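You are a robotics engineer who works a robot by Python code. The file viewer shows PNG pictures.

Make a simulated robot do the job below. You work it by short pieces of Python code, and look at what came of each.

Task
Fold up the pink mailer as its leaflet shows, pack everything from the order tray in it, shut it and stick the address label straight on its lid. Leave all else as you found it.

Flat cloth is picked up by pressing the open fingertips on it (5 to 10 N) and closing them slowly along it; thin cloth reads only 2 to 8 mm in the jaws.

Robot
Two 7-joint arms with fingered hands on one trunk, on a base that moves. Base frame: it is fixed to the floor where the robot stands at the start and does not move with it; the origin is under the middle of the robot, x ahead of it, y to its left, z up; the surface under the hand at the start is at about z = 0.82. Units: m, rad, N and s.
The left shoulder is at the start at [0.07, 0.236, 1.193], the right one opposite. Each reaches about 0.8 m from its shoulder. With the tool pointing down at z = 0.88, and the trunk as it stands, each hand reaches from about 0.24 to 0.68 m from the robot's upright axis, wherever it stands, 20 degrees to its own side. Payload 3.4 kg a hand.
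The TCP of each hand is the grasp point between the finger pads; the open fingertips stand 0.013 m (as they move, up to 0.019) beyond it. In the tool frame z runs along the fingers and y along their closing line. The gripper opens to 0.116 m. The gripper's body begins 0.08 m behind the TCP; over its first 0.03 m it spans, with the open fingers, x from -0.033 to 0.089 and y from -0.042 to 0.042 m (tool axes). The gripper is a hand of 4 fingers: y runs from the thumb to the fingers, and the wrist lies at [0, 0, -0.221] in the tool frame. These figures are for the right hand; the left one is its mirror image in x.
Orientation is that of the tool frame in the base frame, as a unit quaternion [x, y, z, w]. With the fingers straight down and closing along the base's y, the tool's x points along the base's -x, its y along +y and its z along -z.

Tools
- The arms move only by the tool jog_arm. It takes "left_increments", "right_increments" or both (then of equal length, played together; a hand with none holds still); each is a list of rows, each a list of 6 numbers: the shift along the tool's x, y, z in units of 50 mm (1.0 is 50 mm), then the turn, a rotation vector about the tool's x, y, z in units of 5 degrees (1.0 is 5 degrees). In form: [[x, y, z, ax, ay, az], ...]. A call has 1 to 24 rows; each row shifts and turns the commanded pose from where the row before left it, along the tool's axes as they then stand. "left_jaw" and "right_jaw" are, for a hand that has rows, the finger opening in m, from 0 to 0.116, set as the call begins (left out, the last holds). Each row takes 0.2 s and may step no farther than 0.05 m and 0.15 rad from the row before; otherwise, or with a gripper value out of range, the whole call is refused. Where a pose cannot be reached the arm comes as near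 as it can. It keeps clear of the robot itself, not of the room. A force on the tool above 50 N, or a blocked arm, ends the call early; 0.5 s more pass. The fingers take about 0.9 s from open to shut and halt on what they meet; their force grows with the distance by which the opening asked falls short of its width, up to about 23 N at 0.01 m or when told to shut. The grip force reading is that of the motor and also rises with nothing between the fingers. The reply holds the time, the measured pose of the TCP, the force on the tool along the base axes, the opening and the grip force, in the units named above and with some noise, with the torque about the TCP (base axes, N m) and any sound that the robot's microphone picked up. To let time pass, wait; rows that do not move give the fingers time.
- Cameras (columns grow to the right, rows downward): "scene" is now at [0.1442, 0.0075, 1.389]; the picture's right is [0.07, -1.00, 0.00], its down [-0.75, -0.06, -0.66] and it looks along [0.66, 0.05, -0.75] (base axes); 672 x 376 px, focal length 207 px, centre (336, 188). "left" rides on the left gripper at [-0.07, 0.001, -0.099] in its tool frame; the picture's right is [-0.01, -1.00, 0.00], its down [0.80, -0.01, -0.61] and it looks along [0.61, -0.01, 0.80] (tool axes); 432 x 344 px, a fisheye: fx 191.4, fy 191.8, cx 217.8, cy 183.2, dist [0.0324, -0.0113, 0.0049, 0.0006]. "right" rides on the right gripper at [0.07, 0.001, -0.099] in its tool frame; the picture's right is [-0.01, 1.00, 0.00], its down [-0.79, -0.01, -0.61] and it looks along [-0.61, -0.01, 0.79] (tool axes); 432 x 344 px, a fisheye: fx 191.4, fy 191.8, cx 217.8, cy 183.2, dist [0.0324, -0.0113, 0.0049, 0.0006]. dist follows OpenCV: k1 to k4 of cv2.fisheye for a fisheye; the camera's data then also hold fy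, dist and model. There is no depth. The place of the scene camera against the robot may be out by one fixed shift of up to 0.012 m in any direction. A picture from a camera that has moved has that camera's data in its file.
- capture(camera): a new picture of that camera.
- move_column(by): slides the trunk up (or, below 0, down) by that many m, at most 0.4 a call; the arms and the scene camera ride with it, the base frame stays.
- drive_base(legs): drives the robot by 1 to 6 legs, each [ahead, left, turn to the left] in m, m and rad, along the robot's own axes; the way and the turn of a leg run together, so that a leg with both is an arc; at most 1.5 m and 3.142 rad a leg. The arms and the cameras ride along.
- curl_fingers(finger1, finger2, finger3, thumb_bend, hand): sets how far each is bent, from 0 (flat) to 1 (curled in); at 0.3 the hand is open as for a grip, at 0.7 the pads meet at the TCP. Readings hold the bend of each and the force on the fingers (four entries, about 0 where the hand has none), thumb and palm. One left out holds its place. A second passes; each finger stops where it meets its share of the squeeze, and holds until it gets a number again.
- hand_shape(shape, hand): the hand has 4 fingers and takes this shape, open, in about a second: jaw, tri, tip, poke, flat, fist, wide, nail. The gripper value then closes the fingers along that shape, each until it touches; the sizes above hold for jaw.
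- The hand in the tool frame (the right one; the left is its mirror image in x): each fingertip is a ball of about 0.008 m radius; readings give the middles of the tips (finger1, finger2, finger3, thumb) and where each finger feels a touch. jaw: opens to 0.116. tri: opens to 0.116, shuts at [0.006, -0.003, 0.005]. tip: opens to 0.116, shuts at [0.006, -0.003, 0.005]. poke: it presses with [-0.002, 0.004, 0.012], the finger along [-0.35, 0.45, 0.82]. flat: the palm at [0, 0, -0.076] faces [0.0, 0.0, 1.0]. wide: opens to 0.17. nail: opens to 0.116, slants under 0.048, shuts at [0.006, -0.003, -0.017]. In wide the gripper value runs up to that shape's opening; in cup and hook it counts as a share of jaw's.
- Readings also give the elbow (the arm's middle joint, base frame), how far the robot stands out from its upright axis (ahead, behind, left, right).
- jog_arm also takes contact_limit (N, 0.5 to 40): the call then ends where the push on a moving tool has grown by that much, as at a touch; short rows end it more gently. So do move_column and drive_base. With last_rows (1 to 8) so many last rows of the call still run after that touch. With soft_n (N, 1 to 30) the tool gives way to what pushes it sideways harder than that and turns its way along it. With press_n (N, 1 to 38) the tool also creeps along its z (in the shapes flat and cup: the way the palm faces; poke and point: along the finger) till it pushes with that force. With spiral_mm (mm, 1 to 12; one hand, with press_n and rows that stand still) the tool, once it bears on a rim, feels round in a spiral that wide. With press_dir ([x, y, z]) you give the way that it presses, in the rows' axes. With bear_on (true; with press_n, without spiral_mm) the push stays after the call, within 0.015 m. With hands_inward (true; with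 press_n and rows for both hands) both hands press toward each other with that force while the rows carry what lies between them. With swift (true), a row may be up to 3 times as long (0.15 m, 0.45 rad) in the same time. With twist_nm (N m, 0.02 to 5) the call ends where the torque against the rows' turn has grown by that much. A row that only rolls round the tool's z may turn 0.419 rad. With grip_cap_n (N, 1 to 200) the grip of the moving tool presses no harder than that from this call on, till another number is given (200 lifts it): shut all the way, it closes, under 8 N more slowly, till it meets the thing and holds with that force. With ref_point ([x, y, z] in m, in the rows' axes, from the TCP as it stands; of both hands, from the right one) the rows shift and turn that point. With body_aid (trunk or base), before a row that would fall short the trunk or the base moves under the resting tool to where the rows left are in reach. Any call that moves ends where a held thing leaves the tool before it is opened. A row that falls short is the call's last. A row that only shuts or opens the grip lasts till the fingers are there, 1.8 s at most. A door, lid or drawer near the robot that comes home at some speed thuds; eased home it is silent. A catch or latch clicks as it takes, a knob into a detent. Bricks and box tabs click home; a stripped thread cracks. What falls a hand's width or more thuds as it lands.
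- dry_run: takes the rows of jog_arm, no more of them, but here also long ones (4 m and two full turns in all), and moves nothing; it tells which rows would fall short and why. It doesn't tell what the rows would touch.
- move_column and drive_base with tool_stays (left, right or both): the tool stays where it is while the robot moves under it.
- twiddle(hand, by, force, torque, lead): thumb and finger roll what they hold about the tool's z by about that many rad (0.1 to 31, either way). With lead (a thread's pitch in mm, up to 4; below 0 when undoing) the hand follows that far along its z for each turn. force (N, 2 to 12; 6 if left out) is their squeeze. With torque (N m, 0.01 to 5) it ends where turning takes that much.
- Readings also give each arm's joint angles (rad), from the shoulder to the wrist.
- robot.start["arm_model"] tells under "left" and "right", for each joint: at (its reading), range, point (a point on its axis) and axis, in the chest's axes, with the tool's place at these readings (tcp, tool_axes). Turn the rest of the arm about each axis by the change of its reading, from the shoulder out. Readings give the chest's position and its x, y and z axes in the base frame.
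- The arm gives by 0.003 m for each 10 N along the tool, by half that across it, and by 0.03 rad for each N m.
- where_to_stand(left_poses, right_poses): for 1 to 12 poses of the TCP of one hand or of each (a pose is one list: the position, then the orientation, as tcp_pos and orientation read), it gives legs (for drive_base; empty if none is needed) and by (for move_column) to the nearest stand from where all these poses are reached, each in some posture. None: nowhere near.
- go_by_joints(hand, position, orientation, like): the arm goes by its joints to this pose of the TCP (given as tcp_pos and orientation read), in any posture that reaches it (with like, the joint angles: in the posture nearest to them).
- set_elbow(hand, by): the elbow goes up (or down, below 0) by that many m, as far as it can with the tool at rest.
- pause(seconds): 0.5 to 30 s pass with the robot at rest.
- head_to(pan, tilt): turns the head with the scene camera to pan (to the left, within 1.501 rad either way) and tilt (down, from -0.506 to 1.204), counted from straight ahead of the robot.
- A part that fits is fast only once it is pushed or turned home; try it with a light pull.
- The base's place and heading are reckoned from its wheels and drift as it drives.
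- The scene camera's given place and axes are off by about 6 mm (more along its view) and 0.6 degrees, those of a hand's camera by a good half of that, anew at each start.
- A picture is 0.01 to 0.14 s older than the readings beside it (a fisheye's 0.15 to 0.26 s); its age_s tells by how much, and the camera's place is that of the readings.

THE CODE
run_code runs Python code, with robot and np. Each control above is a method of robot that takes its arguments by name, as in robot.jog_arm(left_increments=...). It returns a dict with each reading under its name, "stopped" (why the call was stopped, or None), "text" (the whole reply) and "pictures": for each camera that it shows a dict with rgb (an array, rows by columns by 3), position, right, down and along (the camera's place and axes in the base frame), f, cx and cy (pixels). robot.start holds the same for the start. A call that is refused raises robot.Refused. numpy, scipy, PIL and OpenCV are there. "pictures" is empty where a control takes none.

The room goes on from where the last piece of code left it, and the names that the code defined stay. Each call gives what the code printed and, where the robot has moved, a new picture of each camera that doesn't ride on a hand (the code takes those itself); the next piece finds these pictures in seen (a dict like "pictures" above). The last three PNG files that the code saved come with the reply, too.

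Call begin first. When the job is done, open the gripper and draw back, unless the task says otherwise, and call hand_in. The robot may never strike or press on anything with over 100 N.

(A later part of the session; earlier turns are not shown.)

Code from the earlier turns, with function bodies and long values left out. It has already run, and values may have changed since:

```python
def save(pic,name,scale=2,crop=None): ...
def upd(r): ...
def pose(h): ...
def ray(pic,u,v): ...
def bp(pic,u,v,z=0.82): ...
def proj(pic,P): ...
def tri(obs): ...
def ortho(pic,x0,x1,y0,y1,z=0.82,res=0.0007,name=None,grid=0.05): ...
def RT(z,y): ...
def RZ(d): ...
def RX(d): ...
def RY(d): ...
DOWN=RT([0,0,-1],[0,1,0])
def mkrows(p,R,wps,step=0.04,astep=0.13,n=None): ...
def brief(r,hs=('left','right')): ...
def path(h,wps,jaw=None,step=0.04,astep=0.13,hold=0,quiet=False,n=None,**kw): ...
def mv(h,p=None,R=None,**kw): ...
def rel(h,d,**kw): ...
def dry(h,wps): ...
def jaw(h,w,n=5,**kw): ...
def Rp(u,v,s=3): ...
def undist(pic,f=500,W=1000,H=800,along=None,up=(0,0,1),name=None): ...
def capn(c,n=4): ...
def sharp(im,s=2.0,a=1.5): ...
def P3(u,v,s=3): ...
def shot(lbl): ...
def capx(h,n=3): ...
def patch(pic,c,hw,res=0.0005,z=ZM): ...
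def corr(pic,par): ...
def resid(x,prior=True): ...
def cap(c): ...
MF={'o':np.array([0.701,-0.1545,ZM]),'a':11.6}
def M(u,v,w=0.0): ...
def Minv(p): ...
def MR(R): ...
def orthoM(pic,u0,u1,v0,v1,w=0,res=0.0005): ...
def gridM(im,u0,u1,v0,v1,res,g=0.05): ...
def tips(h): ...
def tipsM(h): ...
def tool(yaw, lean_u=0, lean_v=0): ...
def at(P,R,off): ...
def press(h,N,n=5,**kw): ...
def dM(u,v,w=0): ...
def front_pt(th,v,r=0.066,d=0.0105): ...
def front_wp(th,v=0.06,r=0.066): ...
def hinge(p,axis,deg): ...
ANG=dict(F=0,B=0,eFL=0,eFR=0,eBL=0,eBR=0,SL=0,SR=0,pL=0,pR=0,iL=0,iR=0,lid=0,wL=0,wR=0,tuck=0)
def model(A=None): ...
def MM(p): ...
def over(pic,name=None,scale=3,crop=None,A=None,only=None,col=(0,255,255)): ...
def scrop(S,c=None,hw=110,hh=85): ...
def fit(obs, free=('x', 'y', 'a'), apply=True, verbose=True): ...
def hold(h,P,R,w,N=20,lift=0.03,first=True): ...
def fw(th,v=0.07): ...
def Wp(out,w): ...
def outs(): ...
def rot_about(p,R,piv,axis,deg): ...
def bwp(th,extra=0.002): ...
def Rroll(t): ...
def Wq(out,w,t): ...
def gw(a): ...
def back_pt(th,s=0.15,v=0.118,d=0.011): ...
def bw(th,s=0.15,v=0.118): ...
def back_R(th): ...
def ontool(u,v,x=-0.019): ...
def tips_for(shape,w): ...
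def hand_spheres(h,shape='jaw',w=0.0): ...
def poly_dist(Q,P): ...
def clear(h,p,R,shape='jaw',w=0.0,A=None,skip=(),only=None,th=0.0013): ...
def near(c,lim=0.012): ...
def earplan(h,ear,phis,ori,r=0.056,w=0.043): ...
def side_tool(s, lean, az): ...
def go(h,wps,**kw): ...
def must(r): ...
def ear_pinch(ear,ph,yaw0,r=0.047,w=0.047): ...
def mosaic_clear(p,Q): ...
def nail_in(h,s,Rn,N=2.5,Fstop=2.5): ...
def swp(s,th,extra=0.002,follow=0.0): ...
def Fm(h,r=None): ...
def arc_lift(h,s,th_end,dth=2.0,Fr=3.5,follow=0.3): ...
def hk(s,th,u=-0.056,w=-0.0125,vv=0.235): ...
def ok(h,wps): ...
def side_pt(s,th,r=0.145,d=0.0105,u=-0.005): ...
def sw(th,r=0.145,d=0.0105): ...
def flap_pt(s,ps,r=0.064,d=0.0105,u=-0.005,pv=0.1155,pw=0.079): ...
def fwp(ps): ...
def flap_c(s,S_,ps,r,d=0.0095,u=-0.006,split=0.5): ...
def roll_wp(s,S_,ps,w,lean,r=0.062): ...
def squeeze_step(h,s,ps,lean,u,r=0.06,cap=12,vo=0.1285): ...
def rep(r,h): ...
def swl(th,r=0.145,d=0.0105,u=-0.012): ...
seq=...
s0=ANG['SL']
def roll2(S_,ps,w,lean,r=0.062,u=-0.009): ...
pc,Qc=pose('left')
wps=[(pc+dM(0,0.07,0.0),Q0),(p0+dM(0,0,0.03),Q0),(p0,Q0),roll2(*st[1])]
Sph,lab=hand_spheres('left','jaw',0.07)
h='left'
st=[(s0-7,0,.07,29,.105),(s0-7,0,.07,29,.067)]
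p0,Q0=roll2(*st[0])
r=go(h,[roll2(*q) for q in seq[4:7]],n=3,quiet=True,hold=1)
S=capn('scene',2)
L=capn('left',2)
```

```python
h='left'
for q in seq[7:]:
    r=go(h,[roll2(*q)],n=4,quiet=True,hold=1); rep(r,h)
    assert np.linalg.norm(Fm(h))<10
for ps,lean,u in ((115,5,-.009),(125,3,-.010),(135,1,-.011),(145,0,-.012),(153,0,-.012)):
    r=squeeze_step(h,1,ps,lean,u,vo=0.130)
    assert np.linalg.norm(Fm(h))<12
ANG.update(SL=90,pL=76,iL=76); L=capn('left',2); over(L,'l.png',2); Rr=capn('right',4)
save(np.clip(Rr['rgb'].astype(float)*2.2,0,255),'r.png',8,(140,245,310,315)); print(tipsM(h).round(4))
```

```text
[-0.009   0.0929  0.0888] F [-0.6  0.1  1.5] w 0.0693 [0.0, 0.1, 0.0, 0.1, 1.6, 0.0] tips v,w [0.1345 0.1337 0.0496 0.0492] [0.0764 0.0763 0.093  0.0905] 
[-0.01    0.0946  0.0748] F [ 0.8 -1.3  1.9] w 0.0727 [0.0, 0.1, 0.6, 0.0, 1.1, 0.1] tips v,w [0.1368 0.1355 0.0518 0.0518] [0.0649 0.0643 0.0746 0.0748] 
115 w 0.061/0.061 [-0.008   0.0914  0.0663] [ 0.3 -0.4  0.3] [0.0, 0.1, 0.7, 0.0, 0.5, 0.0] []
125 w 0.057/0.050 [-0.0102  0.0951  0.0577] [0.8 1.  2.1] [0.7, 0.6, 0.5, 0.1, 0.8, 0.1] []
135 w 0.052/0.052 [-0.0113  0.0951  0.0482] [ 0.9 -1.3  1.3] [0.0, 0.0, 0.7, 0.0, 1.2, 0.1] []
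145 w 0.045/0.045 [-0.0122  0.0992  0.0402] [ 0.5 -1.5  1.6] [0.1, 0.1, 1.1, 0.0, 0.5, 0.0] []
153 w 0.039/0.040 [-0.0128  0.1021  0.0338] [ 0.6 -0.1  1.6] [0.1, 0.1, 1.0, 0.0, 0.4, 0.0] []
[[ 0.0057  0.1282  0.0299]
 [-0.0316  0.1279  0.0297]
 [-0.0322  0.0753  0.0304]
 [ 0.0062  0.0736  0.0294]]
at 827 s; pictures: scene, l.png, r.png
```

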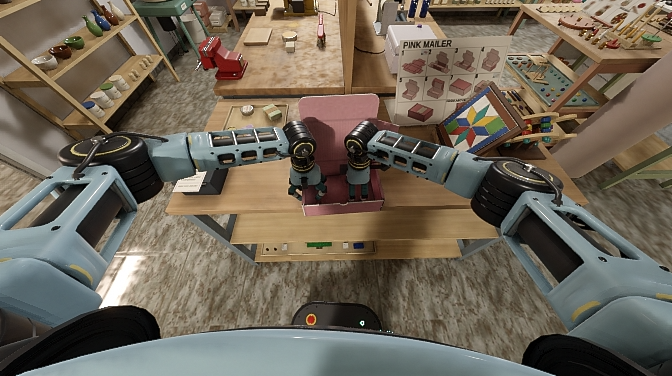

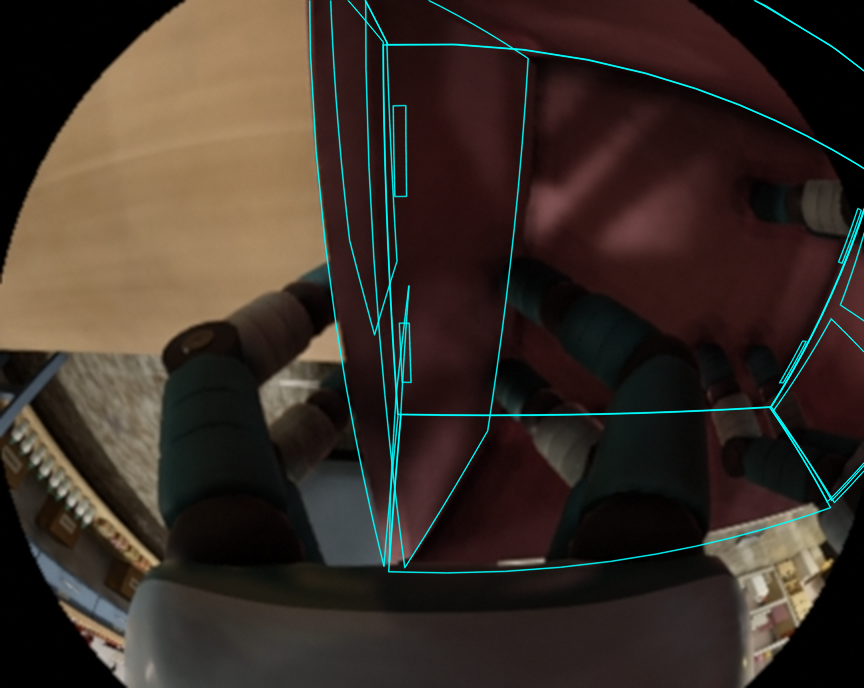

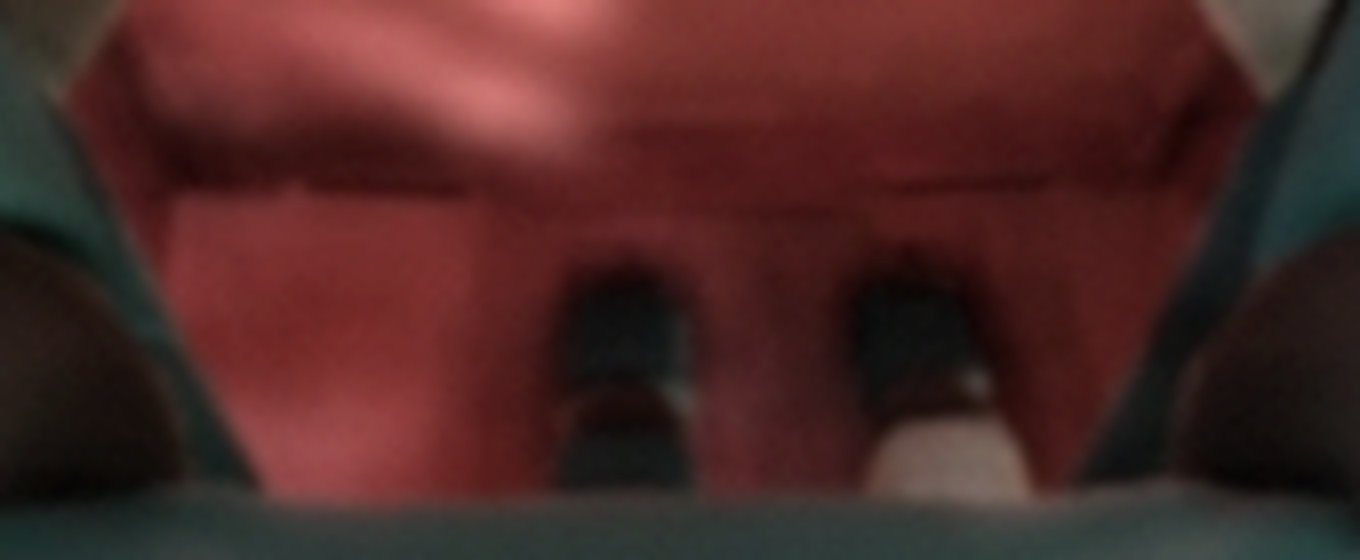

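```python
h='left'
for v,w,ww,cp in ((0.1055,0.030,0.032,12),(0.109,0.029,0.025,12),(0.1125,0.0295,0.018,12),(0.116,0.031,0.004,20)):
    r=path(h,[(M(-0.012,v,w),tool(0))],n=3,hold=3,jaw=ww,quiet=True,grip_cap_n=cp); rep(r,h)
    if np.linalg.norm(Fm(h))>25: break
L=capn('left',3); save(np.clip(L['rgb'].astype(float)*1.8,0,255),'l.png',2); Rr=capn('right',4)
save(np.clip(Rr['rgb'].astype(float)*2.2,0,255),'r.png',8,(140,245,310,315))
```

```text
[-0.0112  0.1058  0.0306] F [-0.  -1.1  1.2] w 0.0366 [0.1, 0.0, 1.1, 0.0, 0.4, 0.0] tips v,w [0.1301 0.1298 0.0805 0.0794] [0.0267 0.0259 0.0265 0.0266] 
[-0.0108  0.1094  0.0305] F [ 2.  -1.7  5.2] w 0.0267 [2.2, 2.2, 3.7, 0.0, 2.8, 0.1] tips v,w [0.1271 0.1272 0.0892 0.0893] [0.0269 0.0265 0.0269 0.0274] 
[-0.0116  0.1094  0.0295] F [ 2.4 -4.5  4.9] w 0.0268 [7.3, 7.1, 11.1, 0.0, 9.7, 0.1] tips v,w [0.1266 0.1255 0.0905 0.0903] [0.0268 0.0268 0.0257 0.0273] 
[-0.0121  0.1169  0.0272] F [ 2.7 -3.9  1. ] w 0.0176 [11.8, 11.6, 15.2, 0.0, 13.0, 0.0] tips v,w [0.1253 0.1247 0.1059 0.1067] [0.026  0.0262 0.0244 0.0251]
at 833 s; pictures: scene, l.png, r.png
```

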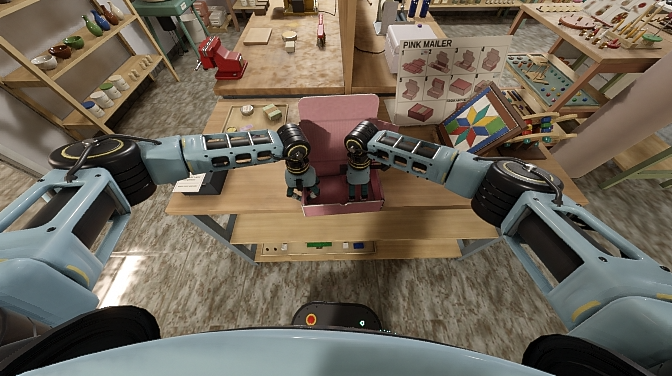

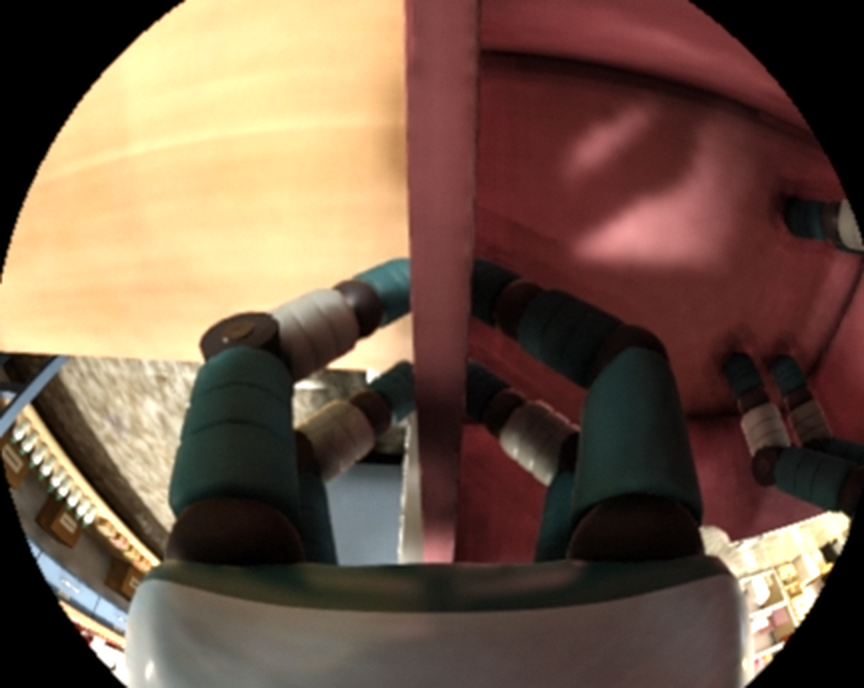

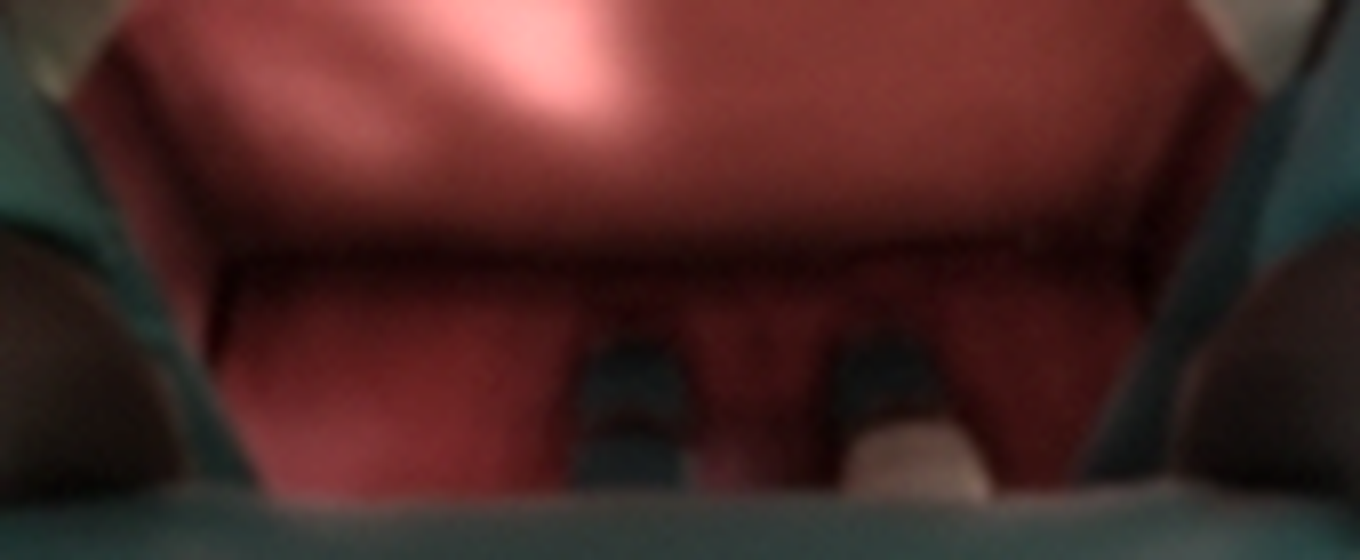

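```python
h='left'
r=upd(robot.jog_arm(left_increments=[[0.]*6]*8,press_n=13)); rep(r,h)
for w in (0.015,0.020,0.028):
    r=upd(robot.jog_arm(left_increments=[[0.]*6]*3,left_jaw=w)); print(w,end=' '); rep(r,h)
L=capn('left',3); save(np.clip(L['rgb'].astype(float)*1.8,0,255),'l.png',2); Rr=capn('right',4)
save(np.clip(Rr['rgb'].astype(float)*2.2,0,255),'r.png',8,(140,245,310,315))
```

```text
[-0.0124  0.1166  0.0272] F [ 1.8 -4.3 12. ] w 0.018 [14.3, 14.5, 18.1, 0.0, 15.1, 0.0] tips v,w [0.1255 0.1245 0.1057 0.1065] [0.0264 0.0262 0.0244 0.0251] 
   >> heard: click, click
0.015 [-0.0112  0.1157  0.0275] F [ 0.7 -2.8  1.7] w 0.0177 [1.9, 2.1, 4.8, 0.0, 2.2, 0.1] tips v,w [0.1253 0.1257 0.1031 0.1036] [0.025  0.0252 0.025  0.0257] 
0.02 [-0.0124  0.1172  0.0269] F [ 1.1 -0.7  1.3] w 0.0192 [0.1, 0.1, 0.7, 0.1, 0.5, 0.1] tips v,w [0.1287 0.1286 0.1032 0.1044] [0.024  0.0233 0.0239 0.0246] 
0.028 [-0.0123  0.1175  0.0268] F [-0.3  0.1  0.7] w 0.0281 [0.0, 0.0, 0.1, 0.0, 0.1, 0.0] tips v,w [0.1385 0.1379 0.0953 0.0954] [0.0227 0.0228 0.0218 0.0226] 
   >> heard: click, click
at 840 s; pictures: scene, l.png, r.png
```

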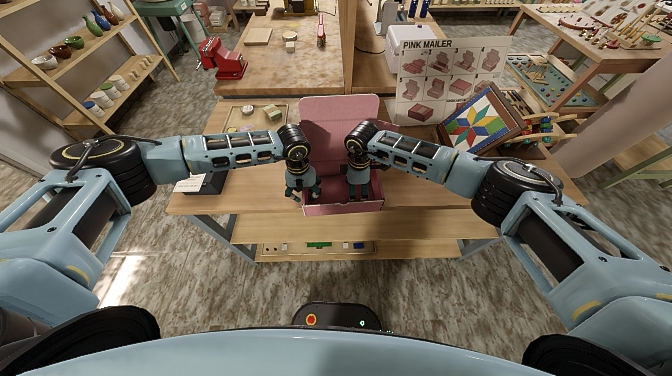

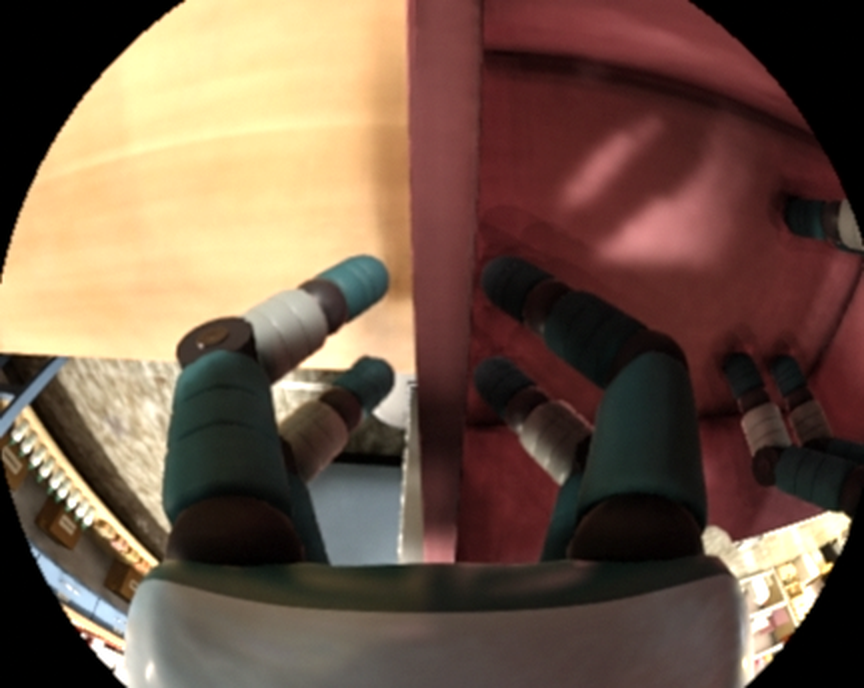

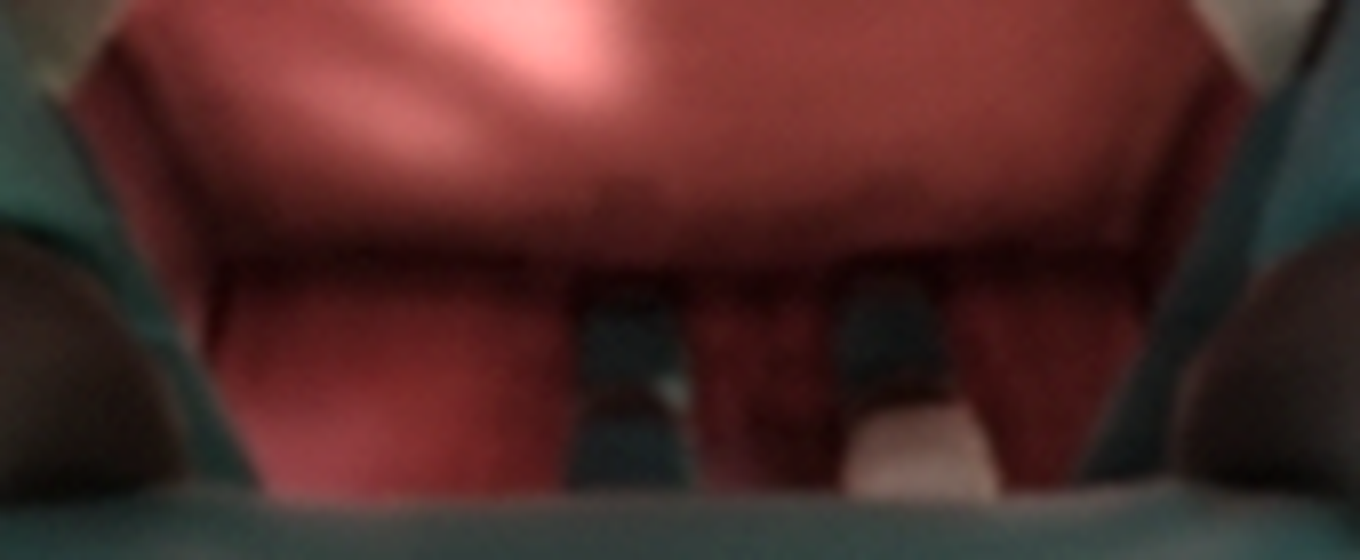

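```python
h='left'
ANG.update(SL=90,pL=90,iL=90,eFL=90,eBL=90)
r=rel(h,[0,0,0.0],quiet=True,jaw=0.04,hold=2,grip_cap_n=200); rep(r,h)
r=mv(h,M(-0.014,0.1165,0.112),tool(0),quiet=True); rep(r,h)
r=mv(h,M(-0.010,0.1165,0.105),tool(0),jaw=0.0,quiet=True,hold=3); rep(r,h)
r=mv(h,M(-0.010,0.1165,0.075),tool(0),quiet=True,step=0.005,contact_limit=2); rep(r,h)
r=upd(robot.jog_arm(left_increments=[[0.]*6]*6,press_n=14)); rep(r,h)
r=rel(h,[0,0,0.04],quiet=True,hold=4); rep(r,h)
L=capn('left',3); save(np.clip(L['rgb'].astype(float)*1.5,0,255),'l.png',2); Rr=capn('right',4)
save(np.clip(Rr['rgb'].astype(float)*2.2,0,255),'r.png',8,(140,245,310,315))
```

```text
[-0.0124  0.1174  0.0268] F [-0.4 -0.1 -0.2] w 0.0402 [0.0, 0.1, 0.1, 0.1, 0.0, 0.0] tips v,w [0.1455 0.146  0.0894 0.0895] [0.022  0.0224 0.0215 0.0232] 
[-0.0143  0.1184  0.1073] F [ 1.2  0.3 -0.3] w 0.0402 [0.0, 0.0, 0.1, 0.0, 0.0, 0.1] tips v,w [0.1464 0.1472 0.0906 0.0904] [0.1025 0.1032 0.102  0.1034] 
[-0.0091  0.1165  0.1034] F [ 0.   0.2 -0.2] w 0.0092 [0.0, 0.0, 0.0, 0.0, 0.0, 0.0] tips v,w [0.1271 0.1284 0.1057 0.1035] [0.0981 0.0992 0.0989 0.0997] 
t=844.9 STOPPED: stopped in row 5 (left hand): the force on the tool changed by as much as was asked; the commanded pose now lies on the row's line, as far along as the tool got 
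 L p=[ 0.5934 -0.0203  0.912 ] z=[-0. -0. -1.] y=[-0.12  0.99  0.  ] F=[ 0.2  1.1 -0.4] w=0.0000 gf=23.0 ff=[0.1, 0.0, 0.0, 0.1, 0.0, 0.0]
  >> left joints allow a turn about the tool's z of: [2.618, -3.665]
  >> stopped in row 5 (left hand): the force on the tool changed by as much as was asked; the commanded pose now lies on the row's line, as far along as the tool got
[-0.0102  0.1154  0.0905] F [ 0.3  1.1 -0.4] w 0.0 [0.1, 0.0, 0.0, 0.1, 0.0, 0.0] tips v,w [0.1193 0.1204 0.112  0.1097] [0.0856 0.0862 0.0858 0.0868] stopped in row 5 (left hand): the force on the tool changed by as much as was asked; the commanded pose now lies on the row's line, as far along as the tool got
   >> stopped in row 5 (left hand): the force on the tool changed by as much as was asked; the commanded pose now lies on the row's line, as far along as the tool got
[-0.0094  0.1146  0.0891] F [-0.3  0.4 14.8] w 0.0 [0.0, 0.0, 0.1, 0.0, 0.0, 0.0] tips v,w [0.1185 0.1195 0.1111 0.1089] [0.0842 0.0842 0.0844 0.0855] 
[-0.0088  0.1147  0.1237] F [-0.1 -0.3  0. ] w 0.0 [0.0, 0.0, 0.0, 0.0, 0.0, 0.0] tips v,w [0.1185 0.1196 0.1112 0.1089] [0.1188 0.1189 0.119  0.12  ]
at 848 s; pictures: scene, l.png, r.png
```

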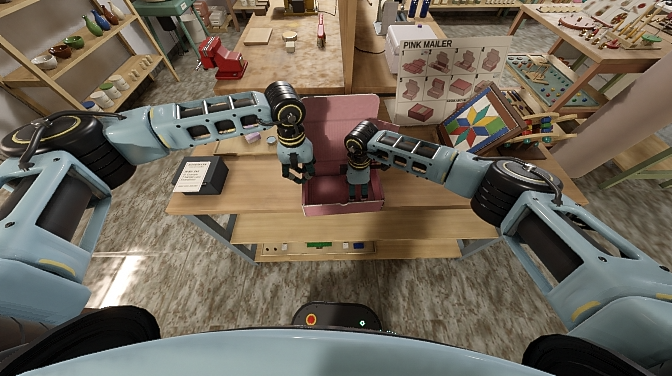

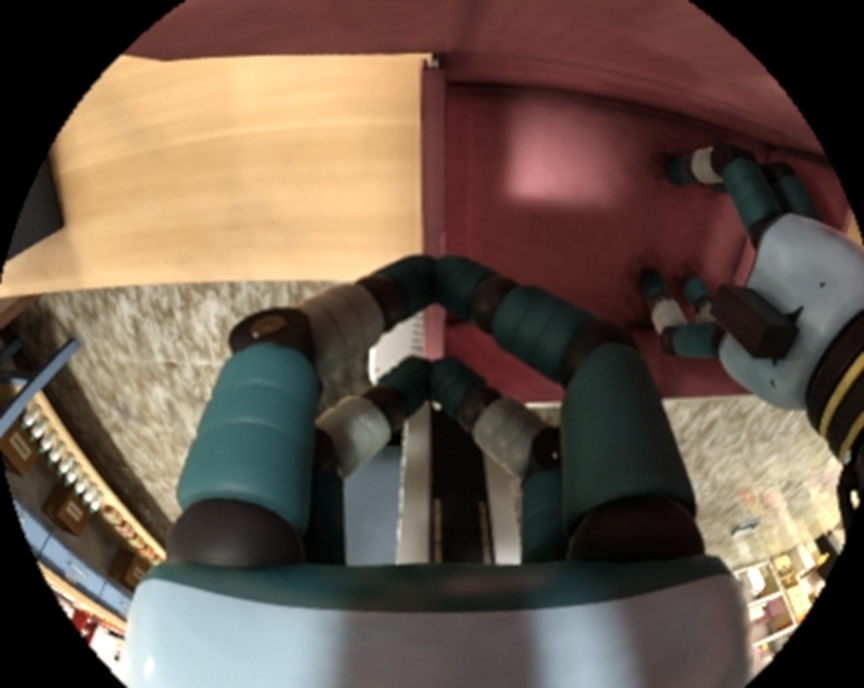

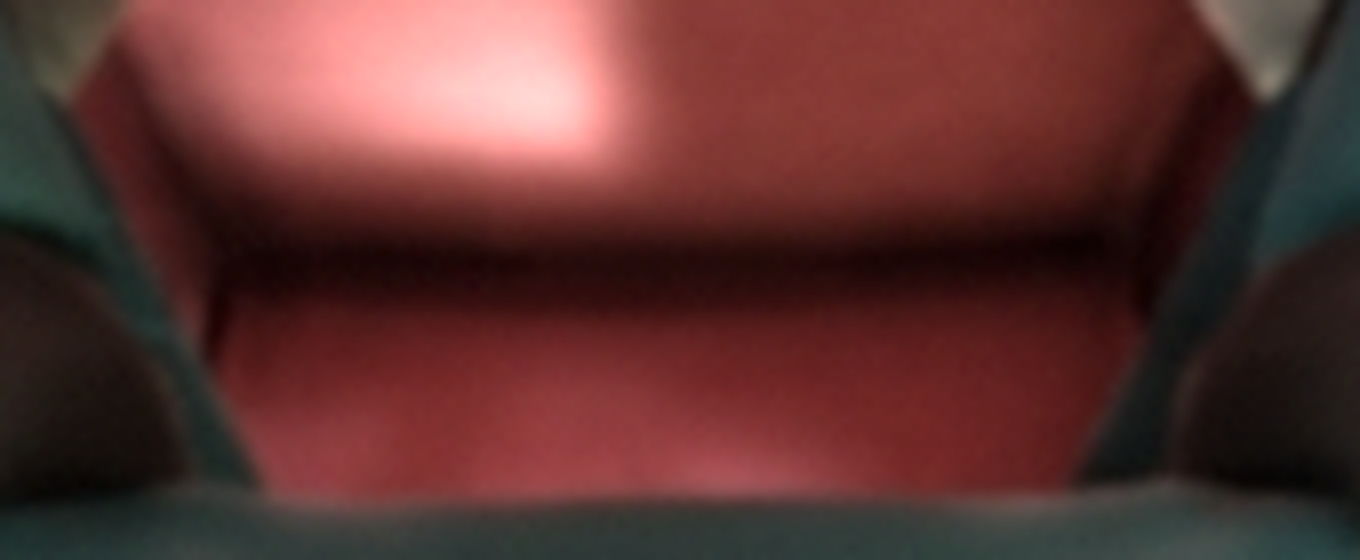

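```python
r=go('left',[(M(-0.05,0.19,0.17),tool(45))],jaw=0.06,quiet=True); rep(r,'left')
h='right'
r=mv(h,M(0.0,-0.05,0.125),tool(90),quiet=True); rep(r,h)
r=go(h,[(M(-0.080,0.0,0.12),tool(90))],jaw=0.036,quiet=True,hold=2); rep(r,h)
r=mv(h,M(-0.080,0.0,0.04),tool(90),quiet=True,step=0.02,contact_limit=4); rep(r,h)
assert not r['stopped']
r=jaw(h,0.0,n=6,grip_cap_n=10)
p,R=pose(h); pm=Minv(p); Rm=RZ(-MF['a'])*R
o0=MF['o'].copy(); a0=MF['a']; o1=np.array([0.675,-0.105,0.8215]); a1=0.0
wps=[]
for t in np.linspace(0,1,7)[1:]:
    o=o0+(o1-o0)*t; a=a0+(a1-a0)*t; wps.append((o+RZ(a).apply(pm),RZ(a)*Rm))
r=go(h,wps,n=2,hold=3,quiet=True); MF['o']=o1; MF['a']=a1; rep(r,h)
r=jaw(h,0.036,n=4,grip_cap_n=200)
r=rel(h,[0,0,0.085],quiet=True,hold=2)
S=capn('scene',3); L=capn('left',3)
over(S,'s.png',4,(220,70,440,240)); over(L,'l.png',2)
```

```text
[-0.0496  0.1913  0.1703] F [-0.7 -0.1  0.7] w 0.06 [0.0, 0.0, 0.0, 0.0, 0.0, 0.1] tips v,w [0.2315 0.2049 0.1507 0.1781] [0.1661 0.1655 0.166  0.1652] 
[ 0.0013 -0.0493  0.1147] F [ 0.   0.  -0.2] w 0.0602 [0.0, 0.0, 0.0, 0.0, 0.1, 0.0] tips v,w [-0.0674 -0.0295 -0.0306 -0.0692] [0.1093 0.1106 0.1087 0.1103] 
[-0.0813 -0.0025  0.1183] F [-0.2  0.5  0.1] w 0.0363 [0.0, 0.1, 0.0, 0.1, 0.0, 0.1] tips v,w [-0.0216  0.017   0.0166 -0.0204] [0.1133 0.1131 0.1148 0.1133] 
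[-0.082   0.002   0.0405] F [ 0.3  0.5 -0.6] w 0.0359 [0.0, 0.0, 0.0, 0.0, 0.1, 0.0] tips v,w [-0.0171  0.0215  0.021  -0.016 ] [0.0355 0.0354 0.037  0.0355] 
t=858.5 
 R p=[ 0.5356 -0.1415  0.8621] z=[-0. -0. -1.] y=[-0.99 -0.12  0.  ] F=[-0.4 -1.1 -0.9] w=0.0014 gf=9.8 ff=[8.9, 7.3, 6.1, 0.1, 10.4, 0.0]
  >> right joints allow a turn about the tool's z of: [2.269, -4.189]
[-0.0805  0.0006  0.041 ] F [-0.9  0.1  0.3] w 0.0014 [9.6, 6.9, 6.7, 0.1, 9.5, 0.0] tips v,w [-0.0188  0.0202  0.0196 -0.0193] [0.0376 0.0382 0.0383 0.0365] 
t=863.4 
 R p=[ 0.5946 -0.1045  0.8625] z=[ 0. -0. -1.] y=[-1. -0.  0.] F=[ 0.   0.5 -0.2] w=0.0357 gf=0.1 ff=[0.1, 0.0, 0.1, 0.0, 0.0, 0.1]
  >> right joints allow a turn about the tool's z of: [1.92, -4.189]
at 865 s; pictures: scene, s.png, l.png
```

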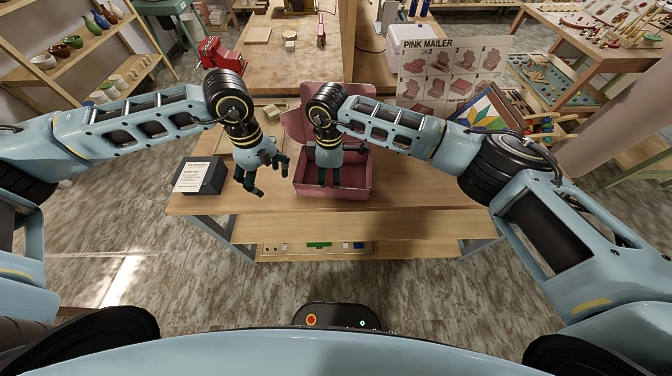

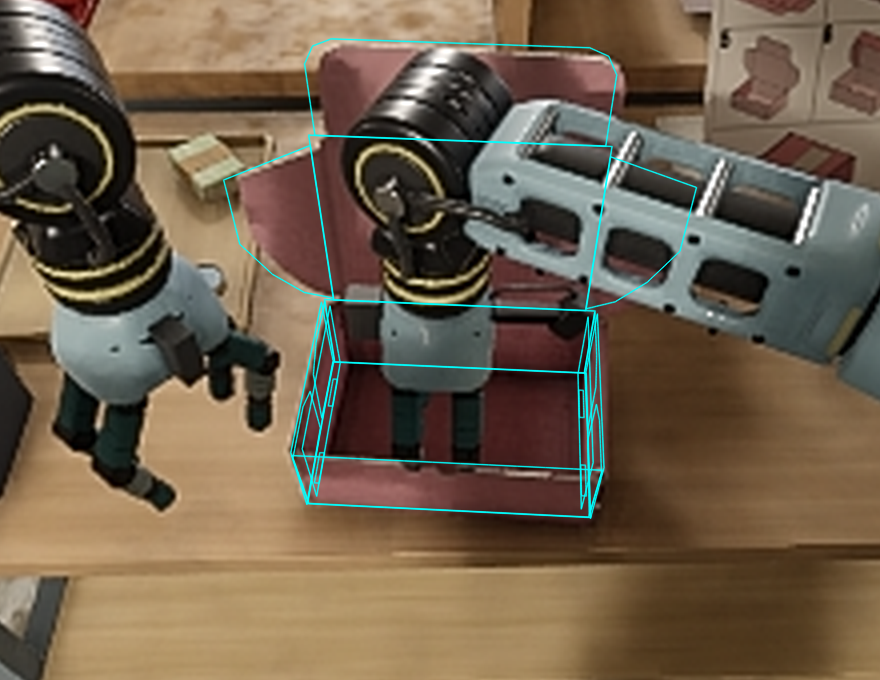

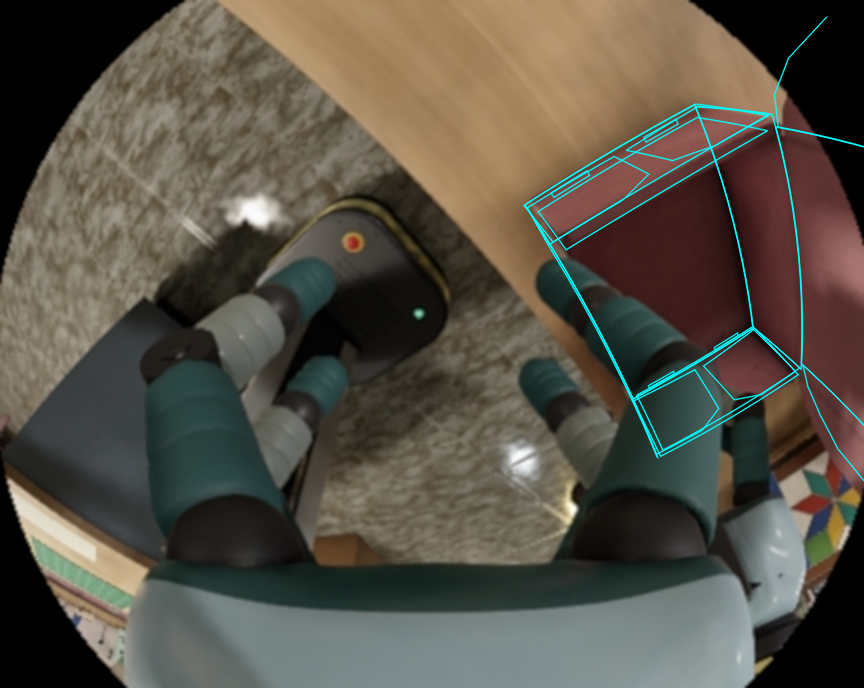

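```python
r=go('right',[(np.array([0.56,-0.16,1.0]),RZ(90)*DOWN),(np.array([0.49,-0.34,1.0]),RZ(90)*DOWN)],quiet=True)
r=go('left',[(np.array([0.49,0.13,1.0]),RZ(90)*DOWN)],quiet=True)
r=upd(robot.move_column(by=0.08))
r=upd(robot.drive_base(legs=[[0.10,0.03,0]])); brief(r); print(r['robot x, y, heading'],r['chest position'],r['stands out'])
r=upd(robot.head_to(pan=0.05,tilt=0.95))
S=capn('scene',4); L=capn('left',3); Rr=capn('right',3)
save(S,'s0.png',5,(250,110,420,280)); over(S,'s.png',5,(250,110,420,280)); over(L,'l.png',2)
```

```text
t=871.9 
 L p=[0.5891 0.1599 1.0823] z=[ 0.01  0.   -1.  ] y=[-1.    0.   -0.01] F=[-0.3 -0.5  1.1] w=0.0600 gf=0.1 ff=[0.0, 0.1, 0.0, 0.0, 0.1, 0.1]
 R p=[ 0.5909 -0.3111  1.0827] z=[ 0. -0. -1.] y=[-1.   -0.01  0.  ] F=[ 1.   0.4 -0.7] w=0.0357 gf=0.1 ff=[0.0, 0.0, 0.0, 0.0, 0.0, 0.0]
[0.2226, -0.113, -0.002] [0.2227, -0.1095, 1.3126] [0.433, 0.263, 0.562, 0.53]
at 873 s; pictures: scene, s0.png, s.png, l.png
```

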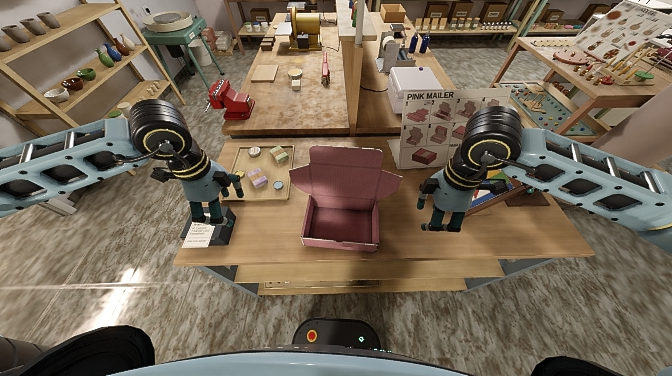

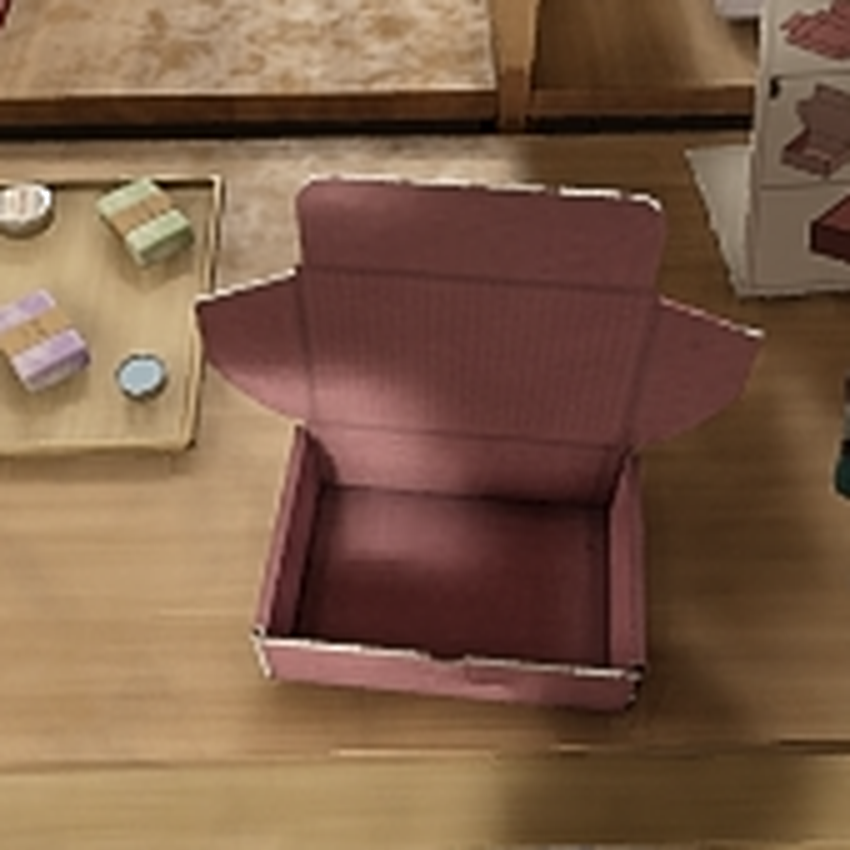

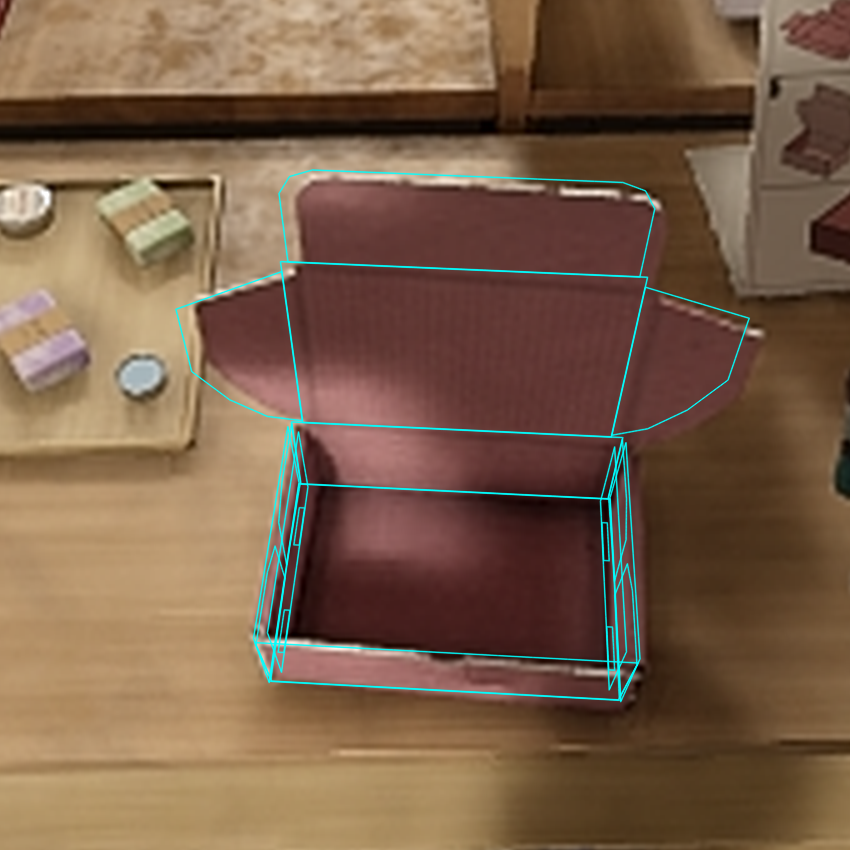

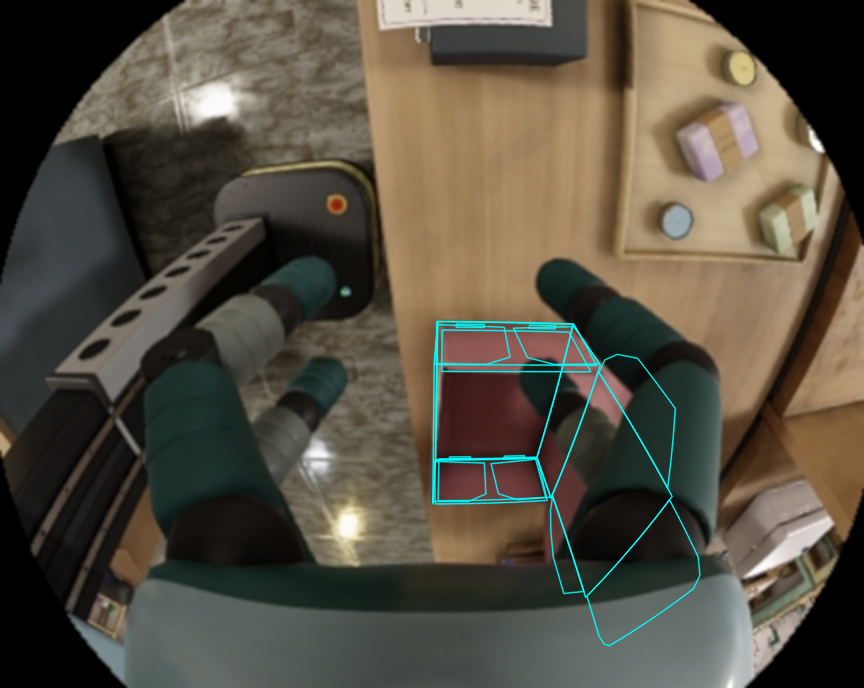

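```python
def o5(n,i,u,v): return (S,n,i,u,v,5,250,110)
obs=[o5('F',1,261,633),o5('F',2,638,675),o5('base',0,270,677),o5('base',3,627,708),o5('wL',4,196,300),o5('wL',5,297,271),o5('wR',4,764,335),o5('wR',5,658,297),
     o5('tuck',(3,4),400,181),o5('tuck',(3,4),600,194),o5('base',(1,2),400,491),o5('base',(1,2),550,501),o5('B',(1,2),350,426),o5('B',(1,2),580,445)]
fit(obs,free=('x','y','a','B','F','lid','wL','wR'))
over(S,'s.png',5,(250,110,420,280)); over(Rr,'r.png',3); over(L,'l.png',5,(190,150,370,290))
```

```text
fit {'x': -2.3, 'y': -5.2, 'a': -2.4, 'B': 1.6, 'F': 1.1, 'lid': -1.1, 'wL': -5.8, 'wR': 0.0} err mm [2.2, 2.6, 1.6, 2.9, 3.1, 1.1, 1.4, 2.7, 1.5, 1.0, 1.8, 0.4, 0.6, 0.5] 
  {'o': array([ 0.6727, -0.1102,  0.8215]), 'a': np.float64(-2.4302388547771208)} {'B': 86.5, 'F': 88.1, 'lid': -1.1, 'wL': 6.2, 'wR': 0.0}
at 873 s; pictures: s.png, r.png, l.png
```

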